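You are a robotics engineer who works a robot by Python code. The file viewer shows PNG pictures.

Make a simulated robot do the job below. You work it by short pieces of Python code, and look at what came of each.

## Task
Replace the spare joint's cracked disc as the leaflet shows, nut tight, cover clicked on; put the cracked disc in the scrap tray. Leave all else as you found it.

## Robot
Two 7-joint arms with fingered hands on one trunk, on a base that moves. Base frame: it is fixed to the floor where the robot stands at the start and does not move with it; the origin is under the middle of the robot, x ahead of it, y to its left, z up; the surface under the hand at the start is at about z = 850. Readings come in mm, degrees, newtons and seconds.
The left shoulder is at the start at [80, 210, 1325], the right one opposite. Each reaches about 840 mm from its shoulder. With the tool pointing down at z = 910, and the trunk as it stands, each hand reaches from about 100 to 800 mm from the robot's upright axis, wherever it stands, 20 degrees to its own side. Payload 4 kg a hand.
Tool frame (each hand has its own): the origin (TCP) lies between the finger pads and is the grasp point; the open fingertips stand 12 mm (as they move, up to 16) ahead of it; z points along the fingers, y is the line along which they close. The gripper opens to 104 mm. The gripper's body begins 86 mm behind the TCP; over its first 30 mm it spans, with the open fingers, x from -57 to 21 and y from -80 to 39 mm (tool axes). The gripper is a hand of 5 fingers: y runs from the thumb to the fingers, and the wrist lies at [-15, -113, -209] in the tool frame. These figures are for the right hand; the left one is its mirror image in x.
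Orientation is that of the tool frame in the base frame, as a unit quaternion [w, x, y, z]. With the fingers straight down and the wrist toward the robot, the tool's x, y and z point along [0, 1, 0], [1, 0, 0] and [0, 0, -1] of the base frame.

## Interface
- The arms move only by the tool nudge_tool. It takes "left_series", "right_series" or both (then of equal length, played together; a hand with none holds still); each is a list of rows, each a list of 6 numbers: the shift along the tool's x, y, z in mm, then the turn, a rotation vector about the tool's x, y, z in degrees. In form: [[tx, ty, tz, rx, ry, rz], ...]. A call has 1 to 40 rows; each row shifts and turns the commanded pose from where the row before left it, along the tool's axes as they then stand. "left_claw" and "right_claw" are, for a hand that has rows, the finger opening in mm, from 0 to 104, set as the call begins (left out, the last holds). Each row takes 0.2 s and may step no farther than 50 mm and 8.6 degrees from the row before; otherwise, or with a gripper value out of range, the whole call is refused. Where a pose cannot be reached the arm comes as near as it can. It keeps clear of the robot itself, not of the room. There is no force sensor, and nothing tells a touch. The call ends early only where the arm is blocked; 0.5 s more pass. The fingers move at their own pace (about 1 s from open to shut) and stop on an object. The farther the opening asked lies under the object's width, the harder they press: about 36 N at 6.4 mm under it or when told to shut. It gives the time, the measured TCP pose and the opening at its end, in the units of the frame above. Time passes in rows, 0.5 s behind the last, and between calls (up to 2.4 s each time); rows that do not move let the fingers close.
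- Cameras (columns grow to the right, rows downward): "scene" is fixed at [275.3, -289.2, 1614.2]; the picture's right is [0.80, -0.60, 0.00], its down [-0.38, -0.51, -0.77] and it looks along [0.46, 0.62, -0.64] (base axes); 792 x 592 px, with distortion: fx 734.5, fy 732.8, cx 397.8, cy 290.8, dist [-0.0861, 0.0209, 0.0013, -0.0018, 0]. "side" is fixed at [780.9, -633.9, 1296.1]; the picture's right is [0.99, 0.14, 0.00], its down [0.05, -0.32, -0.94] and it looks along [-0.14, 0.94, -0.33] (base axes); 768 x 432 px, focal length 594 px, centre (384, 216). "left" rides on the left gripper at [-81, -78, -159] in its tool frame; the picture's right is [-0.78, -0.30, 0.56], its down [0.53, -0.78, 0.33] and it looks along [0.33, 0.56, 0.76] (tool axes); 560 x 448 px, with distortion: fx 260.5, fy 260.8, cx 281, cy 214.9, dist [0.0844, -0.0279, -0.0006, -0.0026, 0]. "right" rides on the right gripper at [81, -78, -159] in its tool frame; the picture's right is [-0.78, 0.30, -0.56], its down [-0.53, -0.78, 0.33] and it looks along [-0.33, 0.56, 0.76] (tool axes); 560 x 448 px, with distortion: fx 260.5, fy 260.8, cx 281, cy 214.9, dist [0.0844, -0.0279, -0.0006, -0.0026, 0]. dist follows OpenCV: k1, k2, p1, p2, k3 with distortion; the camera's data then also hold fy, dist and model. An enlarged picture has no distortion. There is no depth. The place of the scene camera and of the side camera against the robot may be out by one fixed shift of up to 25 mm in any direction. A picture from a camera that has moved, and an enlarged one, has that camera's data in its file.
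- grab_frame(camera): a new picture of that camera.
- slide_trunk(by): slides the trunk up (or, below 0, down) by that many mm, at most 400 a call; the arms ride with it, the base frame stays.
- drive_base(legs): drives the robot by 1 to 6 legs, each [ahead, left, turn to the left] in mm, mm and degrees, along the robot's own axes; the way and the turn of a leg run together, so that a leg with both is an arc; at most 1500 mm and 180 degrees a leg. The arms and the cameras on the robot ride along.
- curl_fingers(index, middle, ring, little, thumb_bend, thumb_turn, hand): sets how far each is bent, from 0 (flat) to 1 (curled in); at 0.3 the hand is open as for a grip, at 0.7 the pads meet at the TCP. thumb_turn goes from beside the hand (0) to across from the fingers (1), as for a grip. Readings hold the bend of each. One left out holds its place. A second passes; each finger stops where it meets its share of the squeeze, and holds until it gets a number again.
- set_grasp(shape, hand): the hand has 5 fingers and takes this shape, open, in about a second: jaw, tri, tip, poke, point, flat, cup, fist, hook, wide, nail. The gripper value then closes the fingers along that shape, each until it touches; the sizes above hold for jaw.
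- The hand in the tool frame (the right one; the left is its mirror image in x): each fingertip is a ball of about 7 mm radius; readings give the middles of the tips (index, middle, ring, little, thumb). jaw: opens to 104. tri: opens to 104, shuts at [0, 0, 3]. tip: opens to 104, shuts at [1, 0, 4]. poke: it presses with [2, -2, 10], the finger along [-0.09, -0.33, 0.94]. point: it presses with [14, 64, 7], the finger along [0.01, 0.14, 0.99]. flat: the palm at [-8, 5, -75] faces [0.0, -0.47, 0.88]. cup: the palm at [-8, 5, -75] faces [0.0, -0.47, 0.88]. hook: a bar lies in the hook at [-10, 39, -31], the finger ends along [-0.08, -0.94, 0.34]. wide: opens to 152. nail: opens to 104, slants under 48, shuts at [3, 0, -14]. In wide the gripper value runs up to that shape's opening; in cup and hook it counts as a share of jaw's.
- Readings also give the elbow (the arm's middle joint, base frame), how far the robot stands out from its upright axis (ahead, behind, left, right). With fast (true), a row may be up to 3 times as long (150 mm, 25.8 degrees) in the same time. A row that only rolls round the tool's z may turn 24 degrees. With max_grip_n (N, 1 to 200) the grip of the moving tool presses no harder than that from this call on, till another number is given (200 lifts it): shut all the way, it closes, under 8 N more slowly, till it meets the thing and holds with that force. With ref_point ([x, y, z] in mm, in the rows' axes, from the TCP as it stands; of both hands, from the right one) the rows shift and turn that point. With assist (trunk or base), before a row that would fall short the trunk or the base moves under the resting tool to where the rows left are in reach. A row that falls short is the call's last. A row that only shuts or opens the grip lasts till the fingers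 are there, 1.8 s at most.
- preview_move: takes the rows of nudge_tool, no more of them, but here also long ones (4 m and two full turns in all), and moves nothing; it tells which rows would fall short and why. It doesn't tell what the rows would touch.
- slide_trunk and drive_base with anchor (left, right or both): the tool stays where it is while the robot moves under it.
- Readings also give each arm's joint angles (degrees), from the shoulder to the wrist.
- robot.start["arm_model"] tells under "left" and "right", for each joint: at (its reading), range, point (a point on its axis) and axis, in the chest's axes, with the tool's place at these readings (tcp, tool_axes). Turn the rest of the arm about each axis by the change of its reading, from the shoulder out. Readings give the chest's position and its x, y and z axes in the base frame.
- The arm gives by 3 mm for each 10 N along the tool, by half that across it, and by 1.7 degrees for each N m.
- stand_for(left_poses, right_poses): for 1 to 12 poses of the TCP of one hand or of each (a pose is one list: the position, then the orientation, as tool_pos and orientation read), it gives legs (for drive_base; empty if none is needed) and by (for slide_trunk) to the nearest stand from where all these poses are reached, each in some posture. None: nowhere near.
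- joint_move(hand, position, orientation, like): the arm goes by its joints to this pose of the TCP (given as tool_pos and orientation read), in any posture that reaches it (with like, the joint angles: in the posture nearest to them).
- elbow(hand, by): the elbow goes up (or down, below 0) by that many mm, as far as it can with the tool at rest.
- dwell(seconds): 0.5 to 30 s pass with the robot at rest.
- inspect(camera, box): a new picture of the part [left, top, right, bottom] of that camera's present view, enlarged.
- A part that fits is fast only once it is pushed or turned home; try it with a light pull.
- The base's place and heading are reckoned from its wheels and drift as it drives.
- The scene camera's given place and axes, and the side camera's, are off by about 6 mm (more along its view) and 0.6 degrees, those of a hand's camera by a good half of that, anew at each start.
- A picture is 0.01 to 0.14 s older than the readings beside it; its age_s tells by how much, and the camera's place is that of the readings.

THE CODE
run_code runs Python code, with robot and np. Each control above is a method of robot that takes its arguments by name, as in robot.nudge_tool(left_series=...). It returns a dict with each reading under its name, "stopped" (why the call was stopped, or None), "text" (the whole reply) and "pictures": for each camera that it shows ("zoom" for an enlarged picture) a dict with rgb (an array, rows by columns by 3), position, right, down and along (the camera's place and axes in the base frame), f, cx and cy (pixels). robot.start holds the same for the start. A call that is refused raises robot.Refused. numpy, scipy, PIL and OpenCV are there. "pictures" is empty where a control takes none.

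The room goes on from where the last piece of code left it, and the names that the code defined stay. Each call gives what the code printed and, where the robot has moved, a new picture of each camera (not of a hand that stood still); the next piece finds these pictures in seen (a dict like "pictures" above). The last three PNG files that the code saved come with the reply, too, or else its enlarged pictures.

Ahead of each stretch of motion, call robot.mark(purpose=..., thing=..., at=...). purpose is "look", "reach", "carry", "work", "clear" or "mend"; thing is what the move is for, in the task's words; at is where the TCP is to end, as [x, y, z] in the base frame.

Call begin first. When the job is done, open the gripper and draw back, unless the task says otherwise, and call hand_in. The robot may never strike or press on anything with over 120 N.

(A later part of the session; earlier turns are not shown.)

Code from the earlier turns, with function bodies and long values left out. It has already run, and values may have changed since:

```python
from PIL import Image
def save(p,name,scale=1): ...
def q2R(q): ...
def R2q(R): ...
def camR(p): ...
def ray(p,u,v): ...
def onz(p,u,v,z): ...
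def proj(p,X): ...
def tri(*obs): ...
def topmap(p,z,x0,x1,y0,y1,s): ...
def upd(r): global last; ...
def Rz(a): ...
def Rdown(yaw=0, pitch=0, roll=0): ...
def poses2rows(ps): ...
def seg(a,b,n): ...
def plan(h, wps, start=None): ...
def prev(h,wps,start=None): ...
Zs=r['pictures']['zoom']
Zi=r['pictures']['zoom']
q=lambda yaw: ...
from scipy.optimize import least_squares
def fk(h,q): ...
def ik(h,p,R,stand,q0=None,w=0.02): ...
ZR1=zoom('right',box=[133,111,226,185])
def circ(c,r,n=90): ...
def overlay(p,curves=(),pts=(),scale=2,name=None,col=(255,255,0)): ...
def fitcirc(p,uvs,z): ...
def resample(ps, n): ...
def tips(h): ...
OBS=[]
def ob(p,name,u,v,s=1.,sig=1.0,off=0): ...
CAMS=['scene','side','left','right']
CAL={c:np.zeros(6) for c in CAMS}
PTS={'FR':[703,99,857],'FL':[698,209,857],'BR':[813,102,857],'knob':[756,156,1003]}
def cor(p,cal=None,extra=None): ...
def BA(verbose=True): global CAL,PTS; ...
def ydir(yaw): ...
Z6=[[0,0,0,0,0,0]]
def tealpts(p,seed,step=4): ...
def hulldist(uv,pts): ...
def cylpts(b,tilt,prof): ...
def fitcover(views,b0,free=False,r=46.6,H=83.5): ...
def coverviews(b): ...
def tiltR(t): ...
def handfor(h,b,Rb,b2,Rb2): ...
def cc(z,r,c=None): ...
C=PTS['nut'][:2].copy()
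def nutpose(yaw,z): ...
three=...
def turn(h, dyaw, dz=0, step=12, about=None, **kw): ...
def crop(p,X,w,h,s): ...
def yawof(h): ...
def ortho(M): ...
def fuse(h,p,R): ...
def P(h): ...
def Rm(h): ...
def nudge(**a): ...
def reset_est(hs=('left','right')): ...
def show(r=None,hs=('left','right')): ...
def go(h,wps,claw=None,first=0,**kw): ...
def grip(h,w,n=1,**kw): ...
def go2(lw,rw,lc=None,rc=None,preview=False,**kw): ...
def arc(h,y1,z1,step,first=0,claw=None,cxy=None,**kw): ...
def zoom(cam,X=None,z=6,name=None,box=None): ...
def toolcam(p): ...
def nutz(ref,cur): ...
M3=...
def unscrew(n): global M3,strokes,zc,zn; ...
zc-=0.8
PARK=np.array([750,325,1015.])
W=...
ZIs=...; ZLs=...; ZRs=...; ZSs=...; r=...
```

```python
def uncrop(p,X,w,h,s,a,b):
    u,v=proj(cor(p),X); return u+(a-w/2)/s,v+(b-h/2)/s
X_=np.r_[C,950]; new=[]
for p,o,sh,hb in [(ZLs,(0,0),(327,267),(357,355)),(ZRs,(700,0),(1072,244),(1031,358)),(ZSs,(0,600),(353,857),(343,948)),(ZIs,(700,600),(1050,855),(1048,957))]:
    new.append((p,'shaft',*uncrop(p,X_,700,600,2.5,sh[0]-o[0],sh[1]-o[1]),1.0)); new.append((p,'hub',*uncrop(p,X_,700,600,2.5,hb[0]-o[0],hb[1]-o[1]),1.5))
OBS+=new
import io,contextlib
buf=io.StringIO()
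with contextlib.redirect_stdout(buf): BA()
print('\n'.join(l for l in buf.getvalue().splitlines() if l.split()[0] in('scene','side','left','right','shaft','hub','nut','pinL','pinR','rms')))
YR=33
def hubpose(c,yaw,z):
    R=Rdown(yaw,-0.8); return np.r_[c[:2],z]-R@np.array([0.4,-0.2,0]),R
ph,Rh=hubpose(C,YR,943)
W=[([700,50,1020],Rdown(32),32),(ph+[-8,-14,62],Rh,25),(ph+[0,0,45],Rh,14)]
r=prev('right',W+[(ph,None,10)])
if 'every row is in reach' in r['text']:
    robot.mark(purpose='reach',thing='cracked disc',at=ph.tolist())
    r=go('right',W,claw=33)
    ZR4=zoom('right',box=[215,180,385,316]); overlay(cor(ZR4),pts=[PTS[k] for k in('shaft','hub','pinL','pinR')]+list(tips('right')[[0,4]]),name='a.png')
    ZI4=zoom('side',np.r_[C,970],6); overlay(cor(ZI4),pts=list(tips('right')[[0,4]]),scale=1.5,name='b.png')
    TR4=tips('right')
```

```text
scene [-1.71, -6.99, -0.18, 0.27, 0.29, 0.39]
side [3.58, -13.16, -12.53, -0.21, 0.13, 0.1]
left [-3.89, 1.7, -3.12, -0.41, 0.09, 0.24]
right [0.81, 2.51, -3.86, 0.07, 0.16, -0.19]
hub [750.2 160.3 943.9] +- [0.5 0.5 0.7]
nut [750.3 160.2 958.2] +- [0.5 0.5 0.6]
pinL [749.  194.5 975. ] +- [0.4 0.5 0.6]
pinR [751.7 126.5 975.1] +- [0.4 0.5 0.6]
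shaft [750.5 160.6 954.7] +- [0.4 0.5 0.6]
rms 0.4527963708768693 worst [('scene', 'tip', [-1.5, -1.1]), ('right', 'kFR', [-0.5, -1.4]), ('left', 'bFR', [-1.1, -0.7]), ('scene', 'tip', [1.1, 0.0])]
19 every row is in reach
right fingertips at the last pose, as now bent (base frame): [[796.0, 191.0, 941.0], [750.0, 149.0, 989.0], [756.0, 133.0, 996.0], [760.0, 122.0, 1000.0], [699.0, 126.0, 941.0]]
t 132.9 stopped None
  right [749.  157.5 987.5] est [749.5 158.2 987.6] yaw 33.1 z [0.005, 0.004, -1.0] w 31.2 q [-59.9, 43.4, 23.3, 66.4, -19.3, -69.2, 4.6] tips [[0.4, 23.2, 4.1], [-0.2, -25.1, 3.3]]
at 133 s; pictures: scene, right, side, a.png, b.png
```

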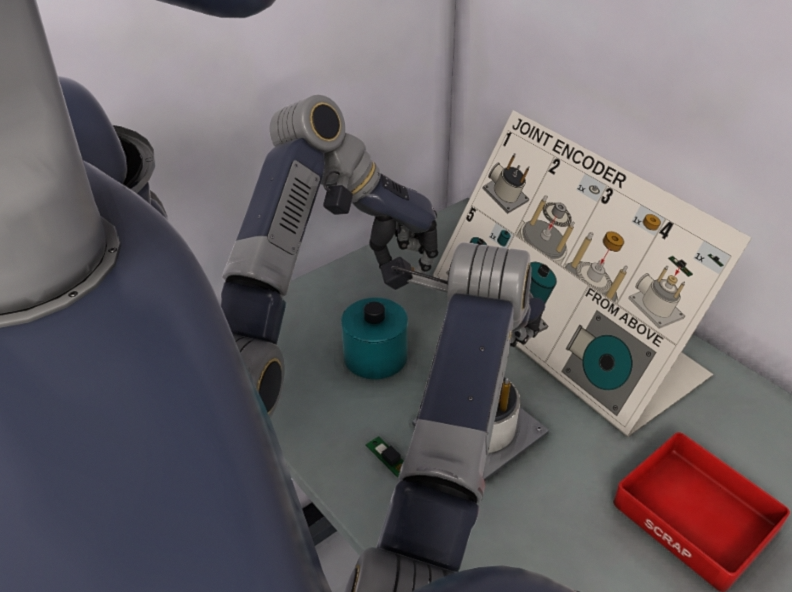

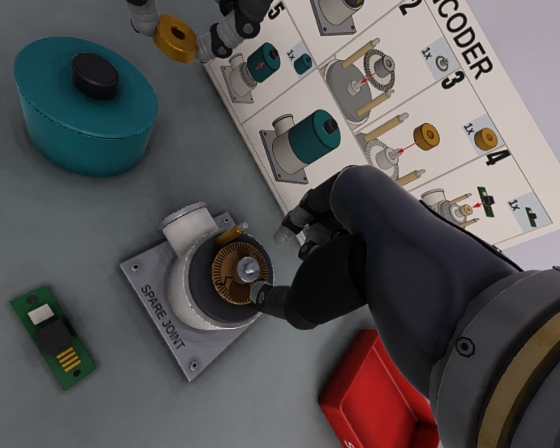

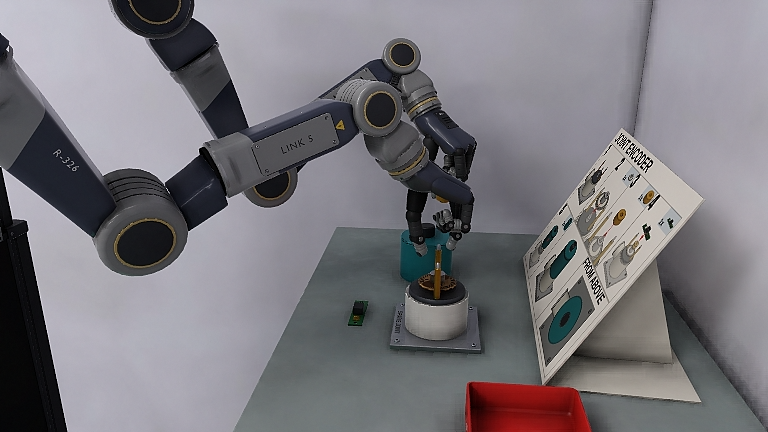

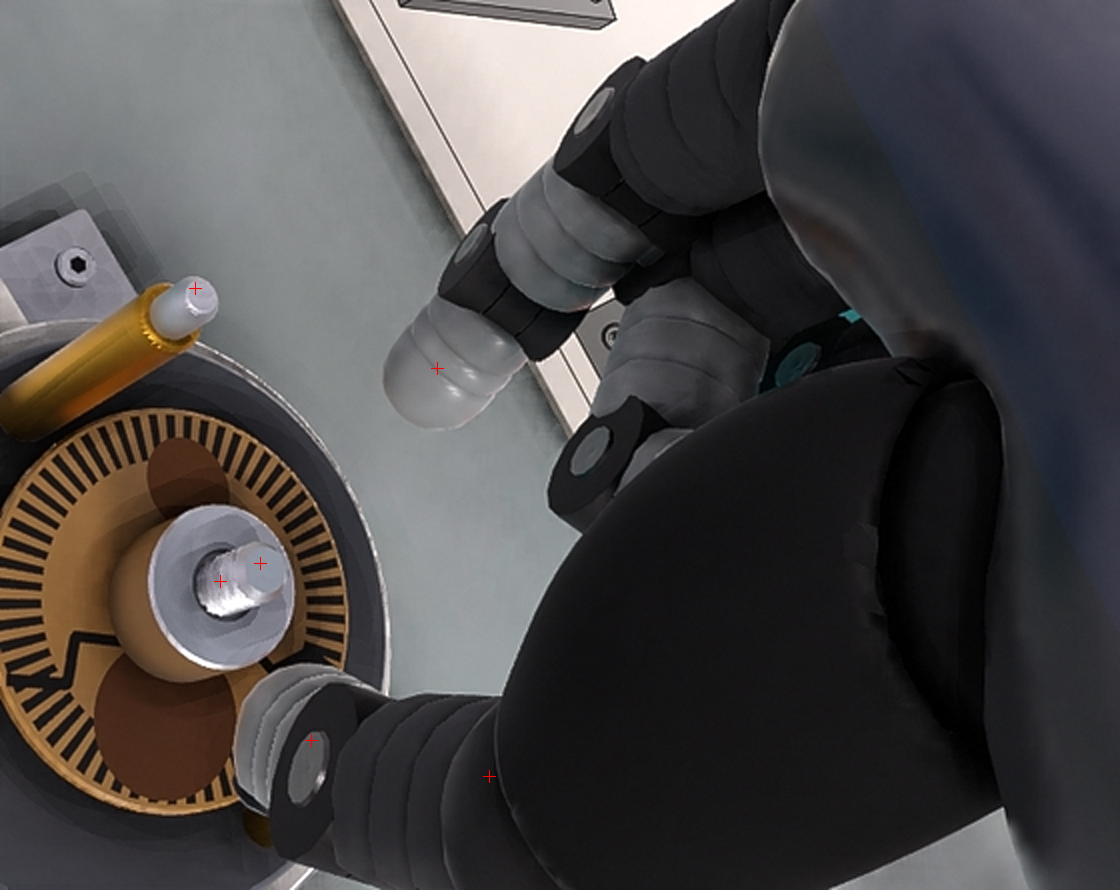

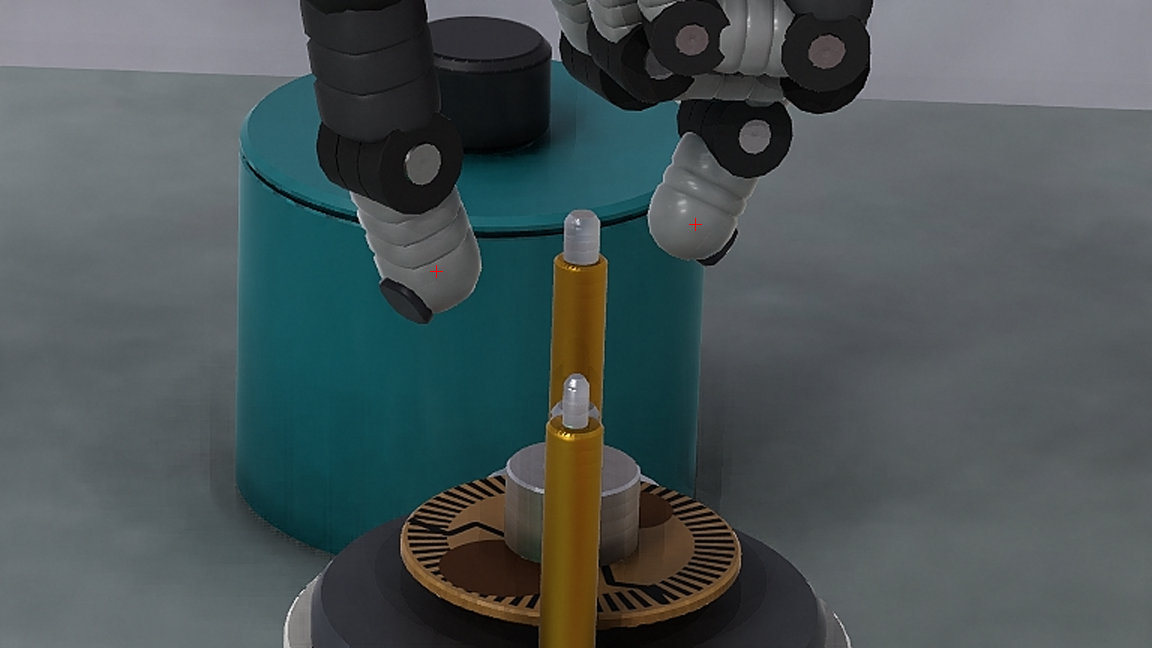

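```python
ob(ZR4,'pinL',199,299,2,1.2);ob(ZR4,'shaft',263,569,2);ob(ZR4,'hub',221,586,2,1.2);ob(ZR4,TR4[0],432,380,2,2);ob(ZI4,TR4[0],691,218,1.5,3);ob(ZI4,TR4[4],432,266,1.5,3)
def BA(names_show=('shaft','hub','nut','pinL','pinR','knob')):
    global CAL,PTS,EX
    names=sorted({o[1] for o in OBS if isinstance(o[1],str)})
    hv=sorted({(o[0]['cam'],)+tuple(o[0]['position']) for o in OBS if o[0]['cam'] in('left','right')})
    def unpack(x):
        cal={c:x[6*i:6*i+6] for i,c in enumerate(CAMS)}; sh=x[24:27]
        pts={n:x[27+3*i:30+3*i] for i,n in enumerate(names)}; k=27+3*len(names)
        return cal,sh,pts,{h:x[k+6*i:k+6*i+6] for i,h in enumerate(hv)}
    groups={}
    for o in OBS: groups.setdefault((id(o[0]),isinstance(o[1],str)),[]).append(o)
    def f(x):
        cal,sh,pts,ex=unpack(x); res=[]
        for (i,named),os in groups.items():
            p=os[0][0]; e=ex.get((p['cam'],)+tuple(p['position'])) if named else None
            X=np.array([pts[o[1]] if named else o[1] for o in os])
            res+=list(((np.atleast_2d(proj(cor(p,cal,e),X))-[[o[2],o[3]] for o in os])/np.array([[o[4]] for o in os])).ravel())
        for p,c in [(Zs,'scene'),(Zi,'side')]: res+=list((camR(p).T@cal[c][:3]-sh)/5)+list(cal[c][3:]/0.5)
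        for c in('left','right'): res+=list(cal[c][:3]/2.5)+list(cal[c][3:]/0.3)
        res+=list(sh/15)
        for e in ex.values(): res+=list(e[:3]/0.6)+list(e[3:]/0.12)
        return np.array(res)
    x0=np.r_[np.concatenate([CAL[c] for c in CAMS]),np.zeros(3),np.concatenate([PTS.get(n,[756,156,950]) for n in names]),np.zeros(6*len(hv))]
    s=least_squares(f,x0); CAL,sh,pts,EX=unpack(s.x); PTS.update(pts)
    for c in CAMS: print(c,np.round(CAL[c],2).tolist())
    print({n:np.round(PTS[n],2).tolist() for n in names_show},'rms',np.sqrt((s.fun[:2*len(OBS)]**2).mean()).round(2))
BA()
print('extra of this view',np.round(EX[('right',)+tuple(ZR4['position'])],2))
```

```text
scene [-1.86, -6.41, 1.11, 0.31, 0.31, 0.35]
side [3.19, -13.27, -12.5, -0.25, 0.17, -0.05]
left [-3.62, 2.0, -2.52, -0.39, 0.02, 0.19]
right [1.05, 0.61, -3.84, -0.08, 0.17, -0.29]
{'shaft': [750.94, 160.97, 954.35], 'hub': [750.68, 160.77, 943.44], 'nut': [750.76, 160.54, 957.82], 'pinL': [749.34, 194.65, 974.68], 'pinR': [752.09, 126.84, 974.78], 'knob': [750.79, 160.63, 1009.14]} rms 0.46
extra of this view [-0.3  0.3 -0.1  0.   0.1  0. ]
at 133 s; pictures: none, as the robot has not moved
```

```python
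C=np.array([750.7,160.6])
ph,Rh=hubpose(C,YR,942.6)
r=go('right',[(ph+[0,0,25],Rh,10),(ph+[0,0,6],Rh,8),(ph,Rh,4)])
D0=three(np.r_[C,942],'a.png','right',cams=('right','side','left'))
print(P('right'),tips('right')[[0,4]])
```

```text
t 134.8 stopped None
  right [750.4 161.5 943.8] est [750.7 161.1 943.4] yaw 33.0 z [0.014, 0.005, -1.0] w 31.2 q [-59.3, 40.6, 23.0, 61.3, -19.1, -61.5, 6.4] tips [[0.4, 23.2, 4.1], [-0.2, -25.1, 3.3]]
[750.8 160.5 943.4] [[770.1 173.5 939.7]
 [730.  146.6 939.8]]
at 135 s; pictures: scene, right, side, a.png
```

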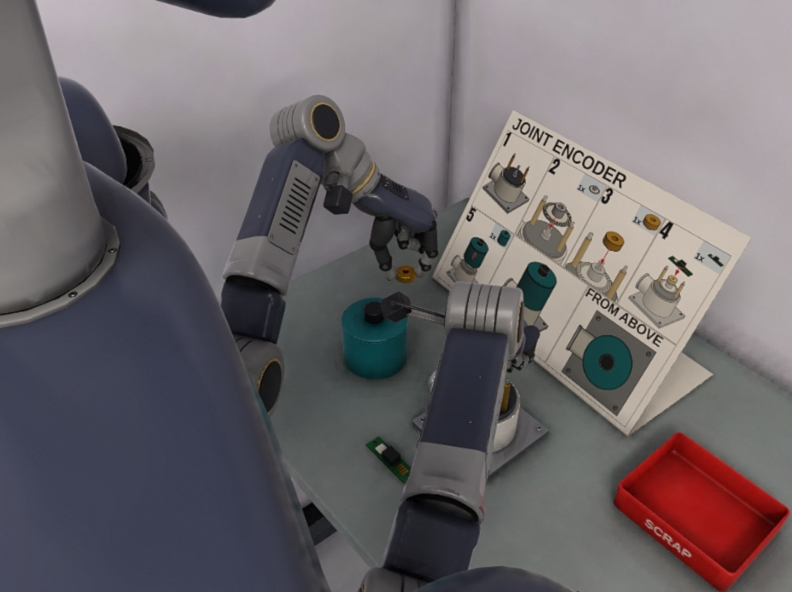

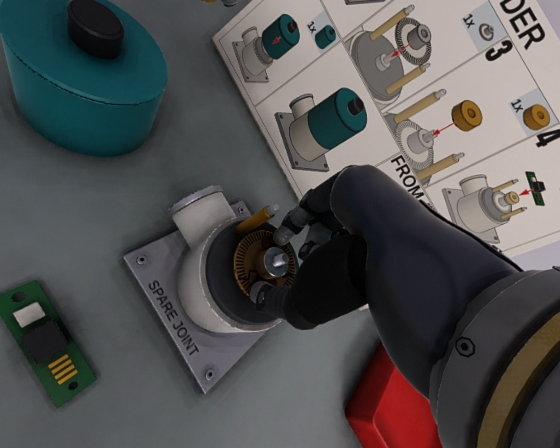

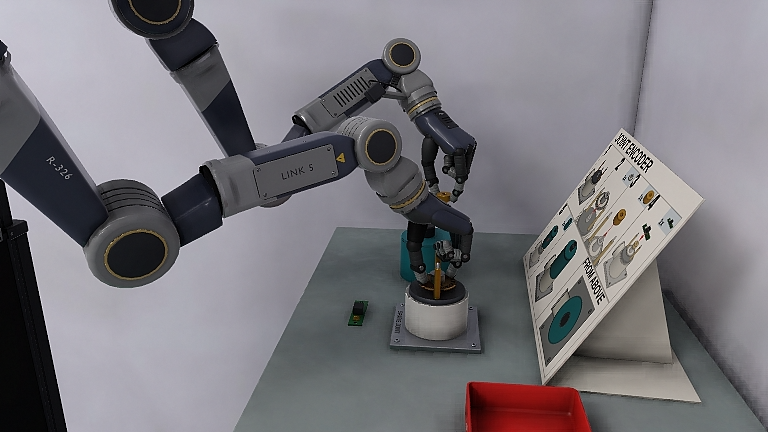

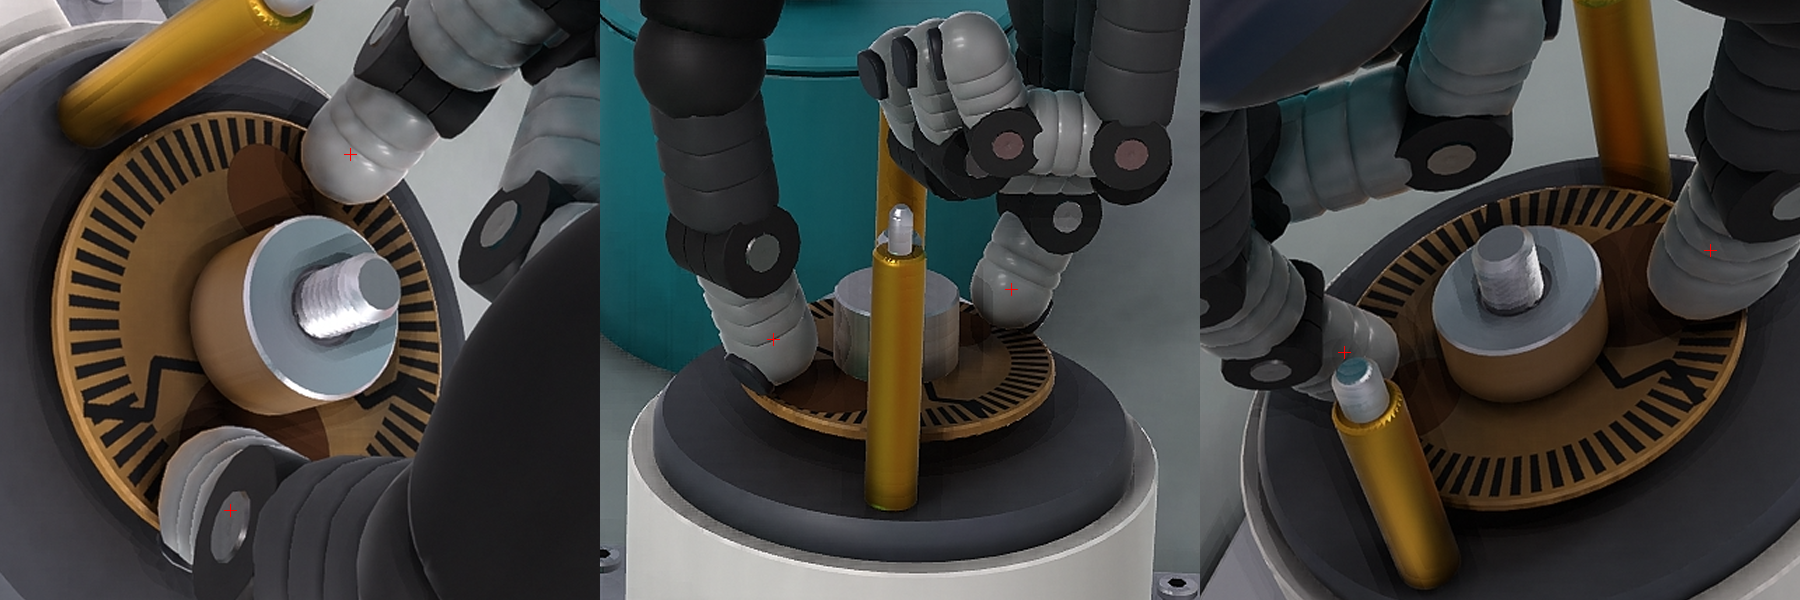

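```python
r=nudge(right_series=[[0,0,0.7,0,0,0]]+Z6*3,right_claw=0,max_grip_n=12); show(r,('right',))
D1=three(np.r_[C,942],'a.png',cams=('right','side','left')); GD=(P('right'),Rm('right'))
robot.mark(purpose='work',thing='cracked disc',at=(P('right')+[0,0,30]).tolist())
r=go('right',[(P('right')+[0,0,8],None,2.7),(P('right')+[0,0,31],None,5)])
D2=three(np.r_[C,965],'b.png',cams=('right','side','left'))
```

```text
t 136.1 stopped None
  right [750.5 161.5 943.6] est [750.7 160.8 943. ] yaw 33.1 z [0.014, 0.005, -1.0] w 20.4 q [-59.3, 40.6, 23.0, 61.2, -19.1, -61.4, 6.4] tips [[-0.2, 15.4, 3.6], [0.0, -16.5, 2.4]]
t 138.2 stopped None
  right [750.7 160.5 972.5] est [750.8 160.5 973.2] yaw 33.1 z [0.015, 0.005, -1.0] w 18.8 q [-59.3, 42.5, 22.4, 64.4, -19.1, -66.3, 5.4] tips [[0.2, 14.0, 2.6], [-0.1, -16.0, 3.0]]
at 138 s; pictures: scene, right, side, a.png, b.png
```

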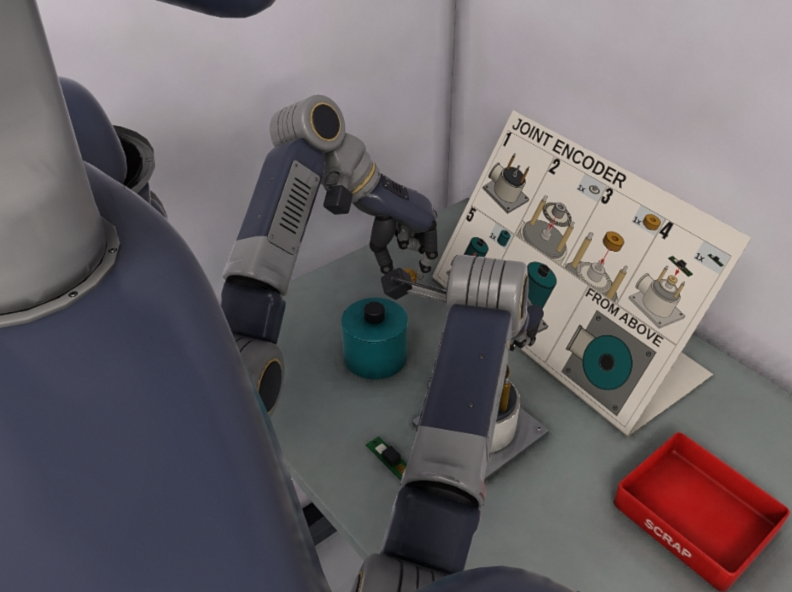

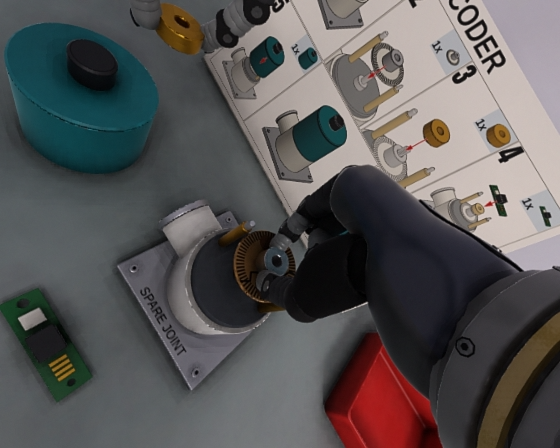

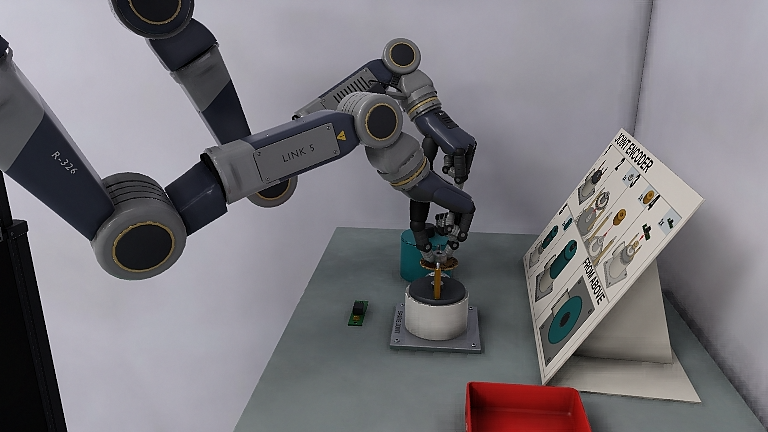

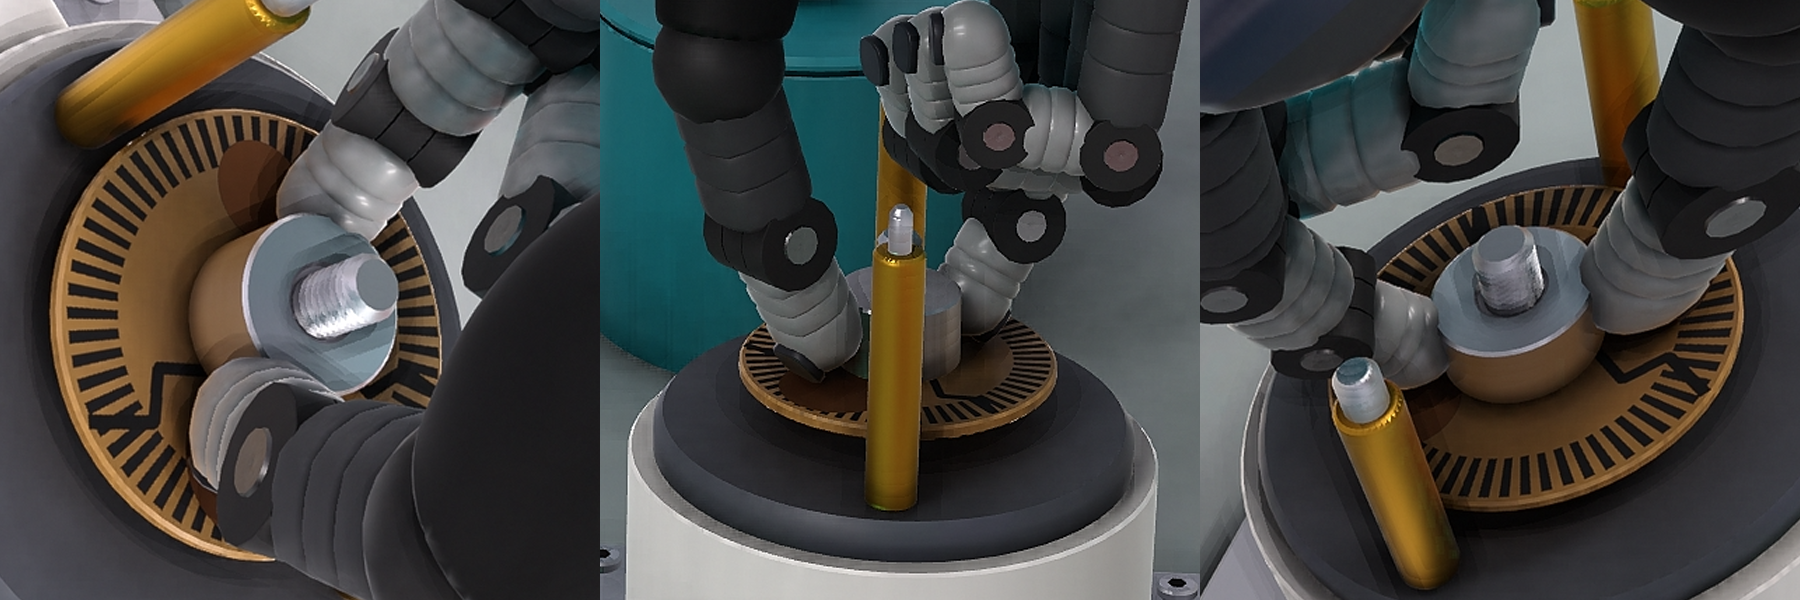

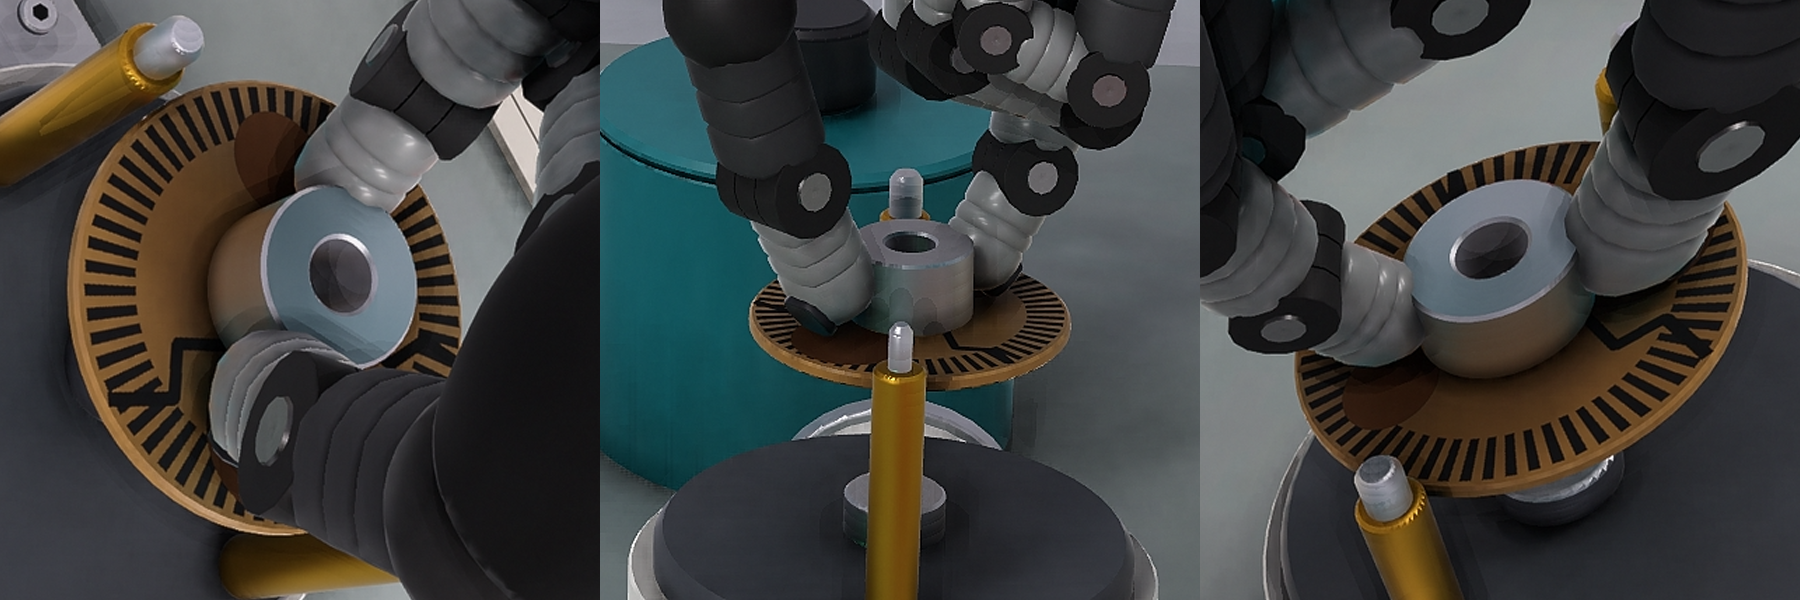

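```python
sc=dict(seen['scene']);sc['cam']='scene'; si=dict(seen['side']); si['cam']='side'
print(tri((cor(sc),679,433),(cor(si),576,387)), tri((cor(sc),616,497),(cor(si),467,382)))
cs=[onz(cor(sc),*uv,886) for uv in [(679,433),(789,510),(724,590),(616,497)]]; print(np.array(cs)); TC=np.mean(cs,0); print(TC)
pt=np.r_[TC[:2],880]
p0=P('right')
W=[(p0+[-1,0,28],None,7),(p0+[8,-25,40],None,16),([820,10,990],Rdown(22,-0.8),30),(pt+[-8,15,55],Rdown(12,-0.8),30),(pt,Rdown(10,-0.8),18)]
r=prev('right',W+[(pt-[0,0,14],None,8)])
```

```text
(array([924.1, -24.1, 891.9]), [1.6, 1.6]) (array([793.6, -32.6, 887.1]), [7.0, 7.0])
[[ 927.3  -22.9  886. ]
 [ 935.1 -177.5  886. ]
 [ 787.  -188.   886. ]
 [ 786.7  -36.5  886. ]]
[ 859.  -106.2  886. ]
22 every row is in reach
right fingertips at the last pose, as now bent (base frame): [[872.0, -104.0, 862.0], [857.0, -115.0, 923.0], [857.0, -133.0, 930.0], [859.0, -145.0, 935.0], [843.0, -109.0, 862.0]]
at 138 s; pictures: scene, side
```

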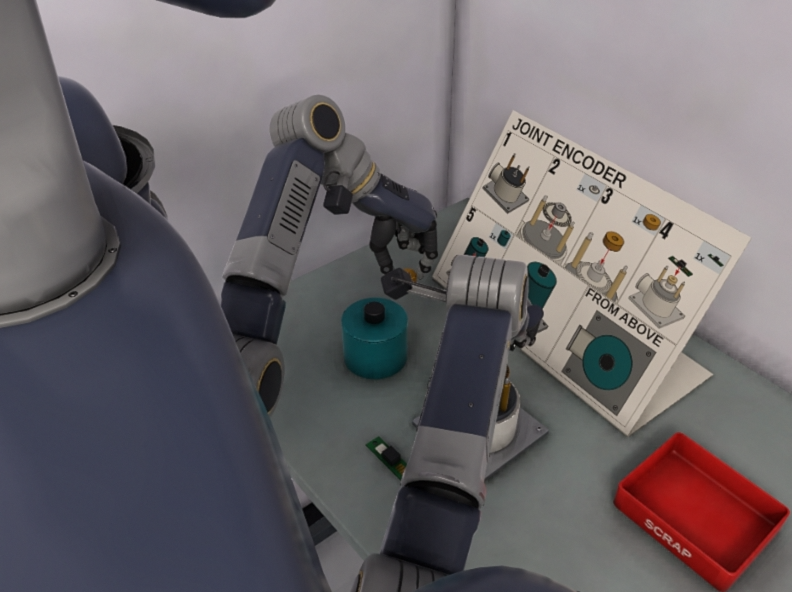

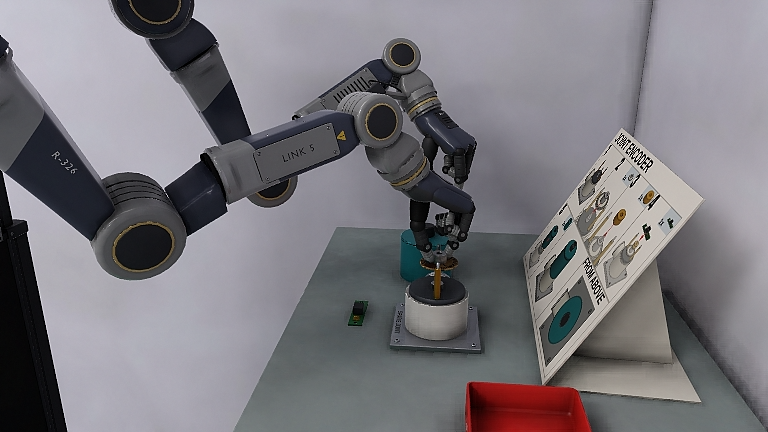

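```python
pt=np.array([862,-106,869.5])
W=[(p0+[-1,0,28],None,7),(p0+[8,-25,40],None,16),([820,10,990],Rdown(22,-0.8),30),(pt+[-8,15,68],Rdown(12,-0.8),30),(pt+[0,0,12],Rdown(10,-0.8),20),(pt,None,6)]
robot.mark(purpose='carry',thing='cracked disc',at=pt.tolist())
r=go('right',W)
a=zoom('right',pt,3.5,'a.png'); b=zoom('scene',pt,4,'b.png')
```

```text
t 142.8 stopped None
  right [ 860.3 -106.1  867.8] est [ 860.8 -106.1  868.3] yaw 10.0 z [0.015, 0.007, -1.0] w 18.8 q [-35.9, 30.9, 34.2, 63.6, -12.9, -52.2, -5.7] tips [[0.2, 14.0, 2.6], [0.9, -14.7, 2.9]]
at 143 s; pictures: scene, right, side, a.png, b.png
```

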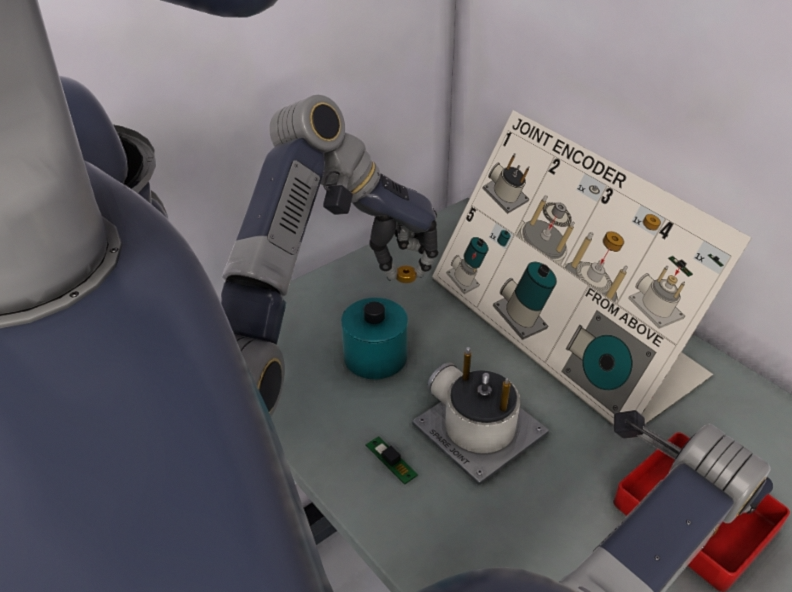

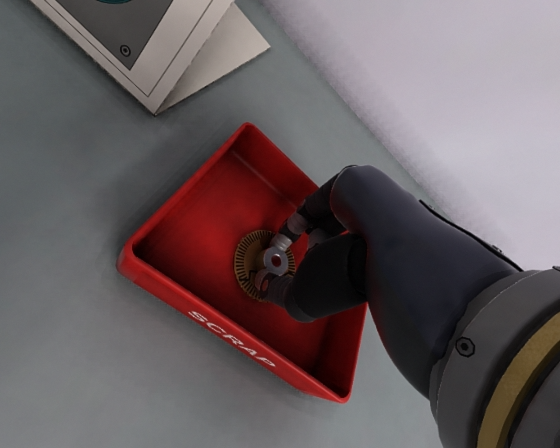

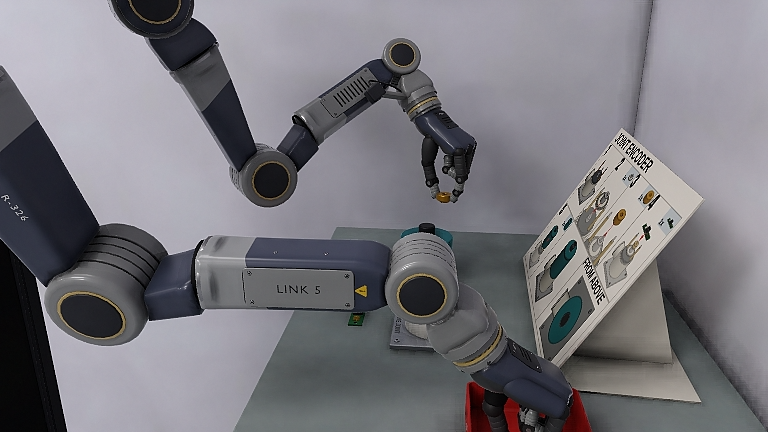

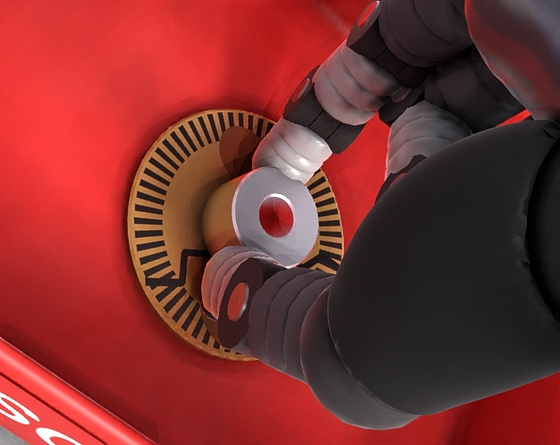

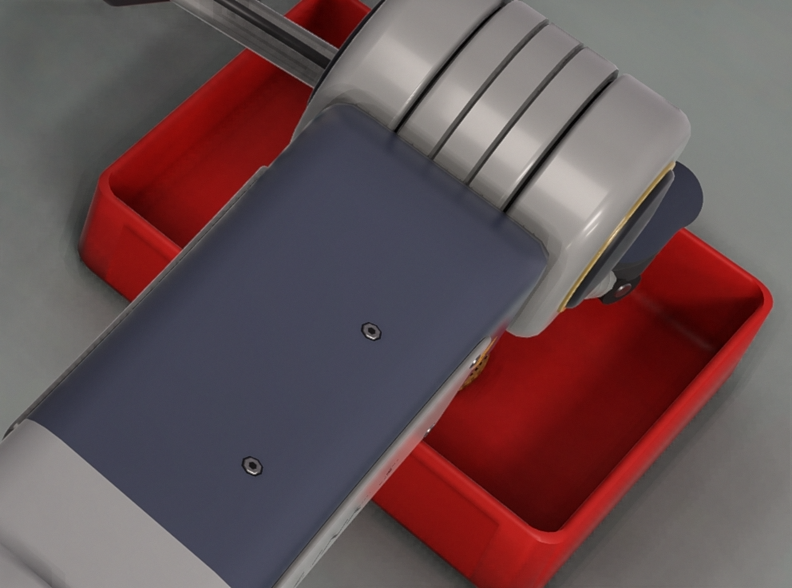

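```python
ND=onz(cor(ZR1),438/1.5,299/1.5,866.5); print('new disc',ND,fitcirc(cor(ZR1),np.array([(268,300),(370,212),(561,370),(465,465),(340,420),(500,265)])/1.5,852))
pd_,Rd_=hubpose(ND,-10,1020)
W=[(P('right')+[0,0,24],None,12),(P('right')+[5,-10,75],None,26),([940,-260,1000],Rdown(0,-0.8),34),(pd_,Rd_,28)]
r=prev('right',W)
if 'every row is in reach' in r['text']:
    robot.mark(purpose='clear',thing='cracked disc',at=(P('right')+[0,0,75]).tolist())
    r=grip('right',34)
    robot.mark(purpose='reach',thing='new disc',at=np.r_[ND[:2],865].tolist())
    r=go('right',W)
    ZR5=zoom('right',ND,5,'a.png'); a=zoom('left',box=[250,210,343,284]); save(a,'b.png',1.5); a=zoom('scene',[862,-106,860],4,'c.png')
```

```text
new disc [ 998.1 -395.8  866.5] (array([ 998.2, -396.2,   27.7]), np.float64(0.9243123915148317))
17 every row is in reach
right fingertips at the last pose, as now bent (base frame): [[1011.0, -400.0, 1018.0], [993.0, -405.0, 1078.0], [987.0, -421.0, 1086.0], [985.0, -433.0, 1091.0], [983.0, -394.0, 1017.0]]
t 144.3 stopped None
  right [ 861.4 -108.   868.6] est [ 861.4 -106.3  868.5] yaw 10.0 z [0.014, 0.008, -1.0] w 36.0 q [-35.8, 30.8, 34.2, 63.6, -12.8, -52.1, -5.8] tips [[0.0, 23.5, 3.8], [0.0, -25.7, 2.9]]
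t 148.3 stopped None
  right [ 997.4 -397.  1020.8] est [ 997.6 -396.8 1020.6] yaw -10.1 z [0.013, -0.0, -1.0] w 36.3 q [4.1, 66.0, 34.9, 34.2, -22.1, -58.2, -15.4] tips [[0.0, 23.5, 3.8], [0.0, -25.7, 2.9]]
at 148 s; pictures: scene, right, side, a.png, b.png, c.png
```

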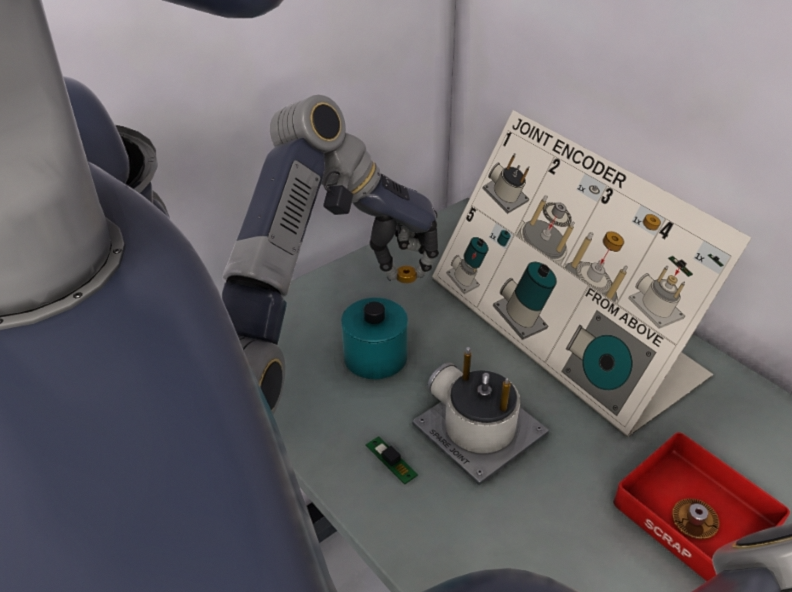

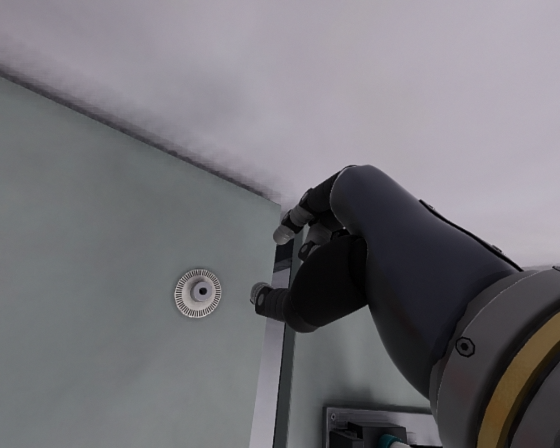

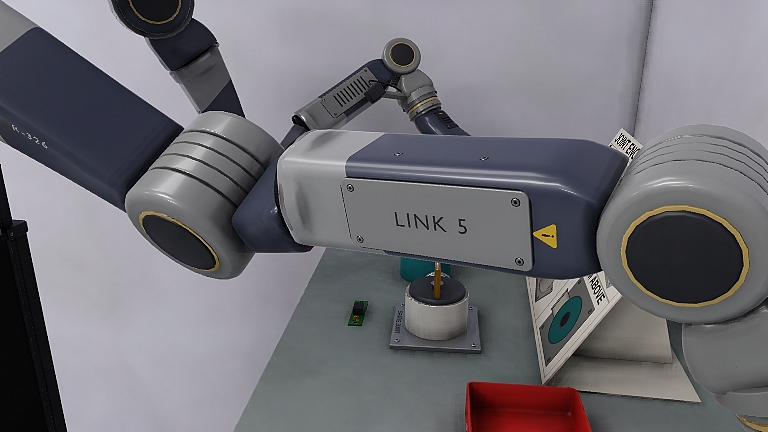

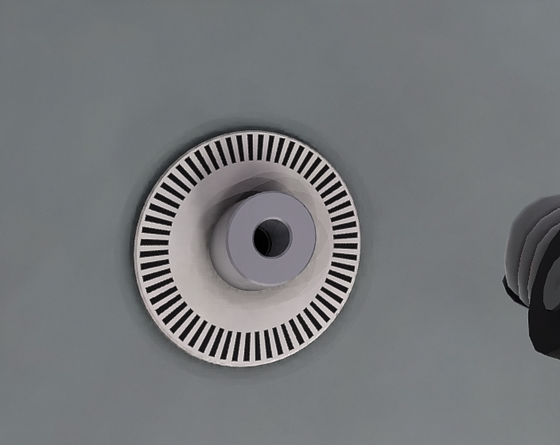

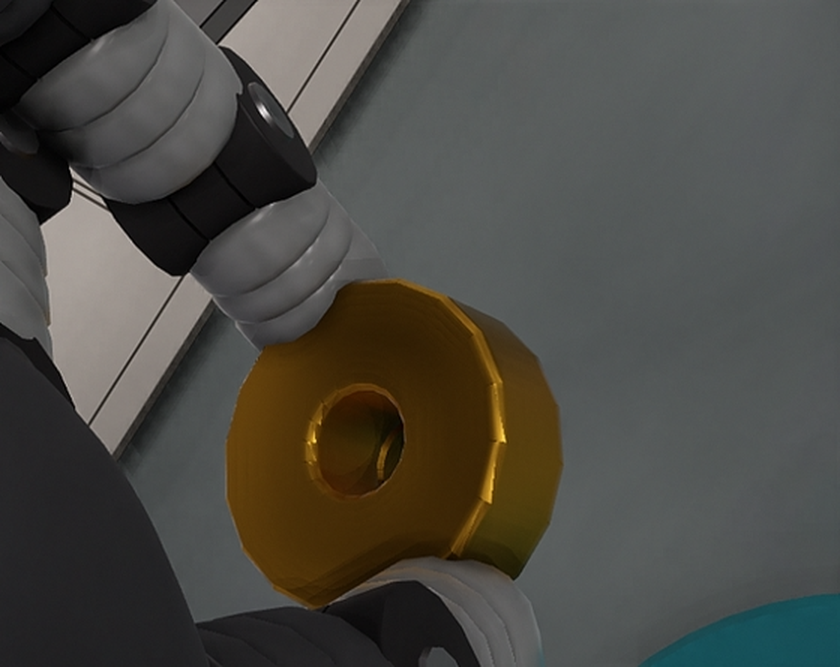

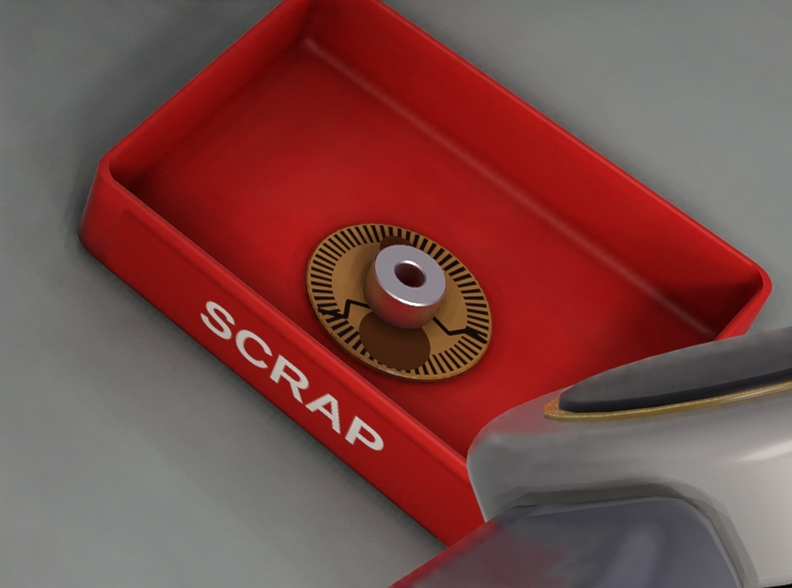

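```python
print(tri((cor(ZR1),438/1.5,299/1.5),(cor(ZR5),271.5,238)),onz(cor(ZR5),271.5,238,866.3))
robot.mark(purpose='reach',thing='new disc',at=np.r_[ND[:2],900].tolist())
r=upd(robot.slide_trunk(by=-120,anchor='left')); reset_est(); show(r); print(r['trunk travel left (down, up)'],r['left_elbow'],r['right_elbow'])
ZR6=zoom('right',ND,4.5); overlay(cor(ZR6),[circ(np.r_[ND[:2],866.3],11),circ(np.r_[ND[:2],852.3],27.5)],name='a.png'); print(P('right'))
```

```text
(array([ 994. , -393.3,  873.1]), [0.9, 0.9]) [ 994.9 -396.2  866.3]
t 150.8 stopped None
  left [ 752.   323.7 1015.1] est [ 752.   323.7 1015.1] yaw -30.2 z [-0.0, -0.012, -1.0] w 19.4 q [37.1, 47.6, -0.7, 91.0, 39.1, -115.7, -41.7] tips [[0.1, 16.2, 3.8], [-1.9, -18.8, 3.1]]
  right [ 998.2 -397.2  900.8] est [ 998.2 -397.2  900.8] yaw -10.1 z [0.013, 0.0, -1.0] w 36.3 q [3.9, 66.3, 35.9, 34.2, -22.9, -58.0, -15.6] tips [[0.0, 23.5, 3.8], [0.0, -25.7, 2.9]]
[-580.0, 260.0] [508.3, 288.8, 987.7] [608.4, -263.5, 1068.9]
[ 998.5 -396.7  901. ]
at 151 s; pictures: scene, right, side, a.png
```

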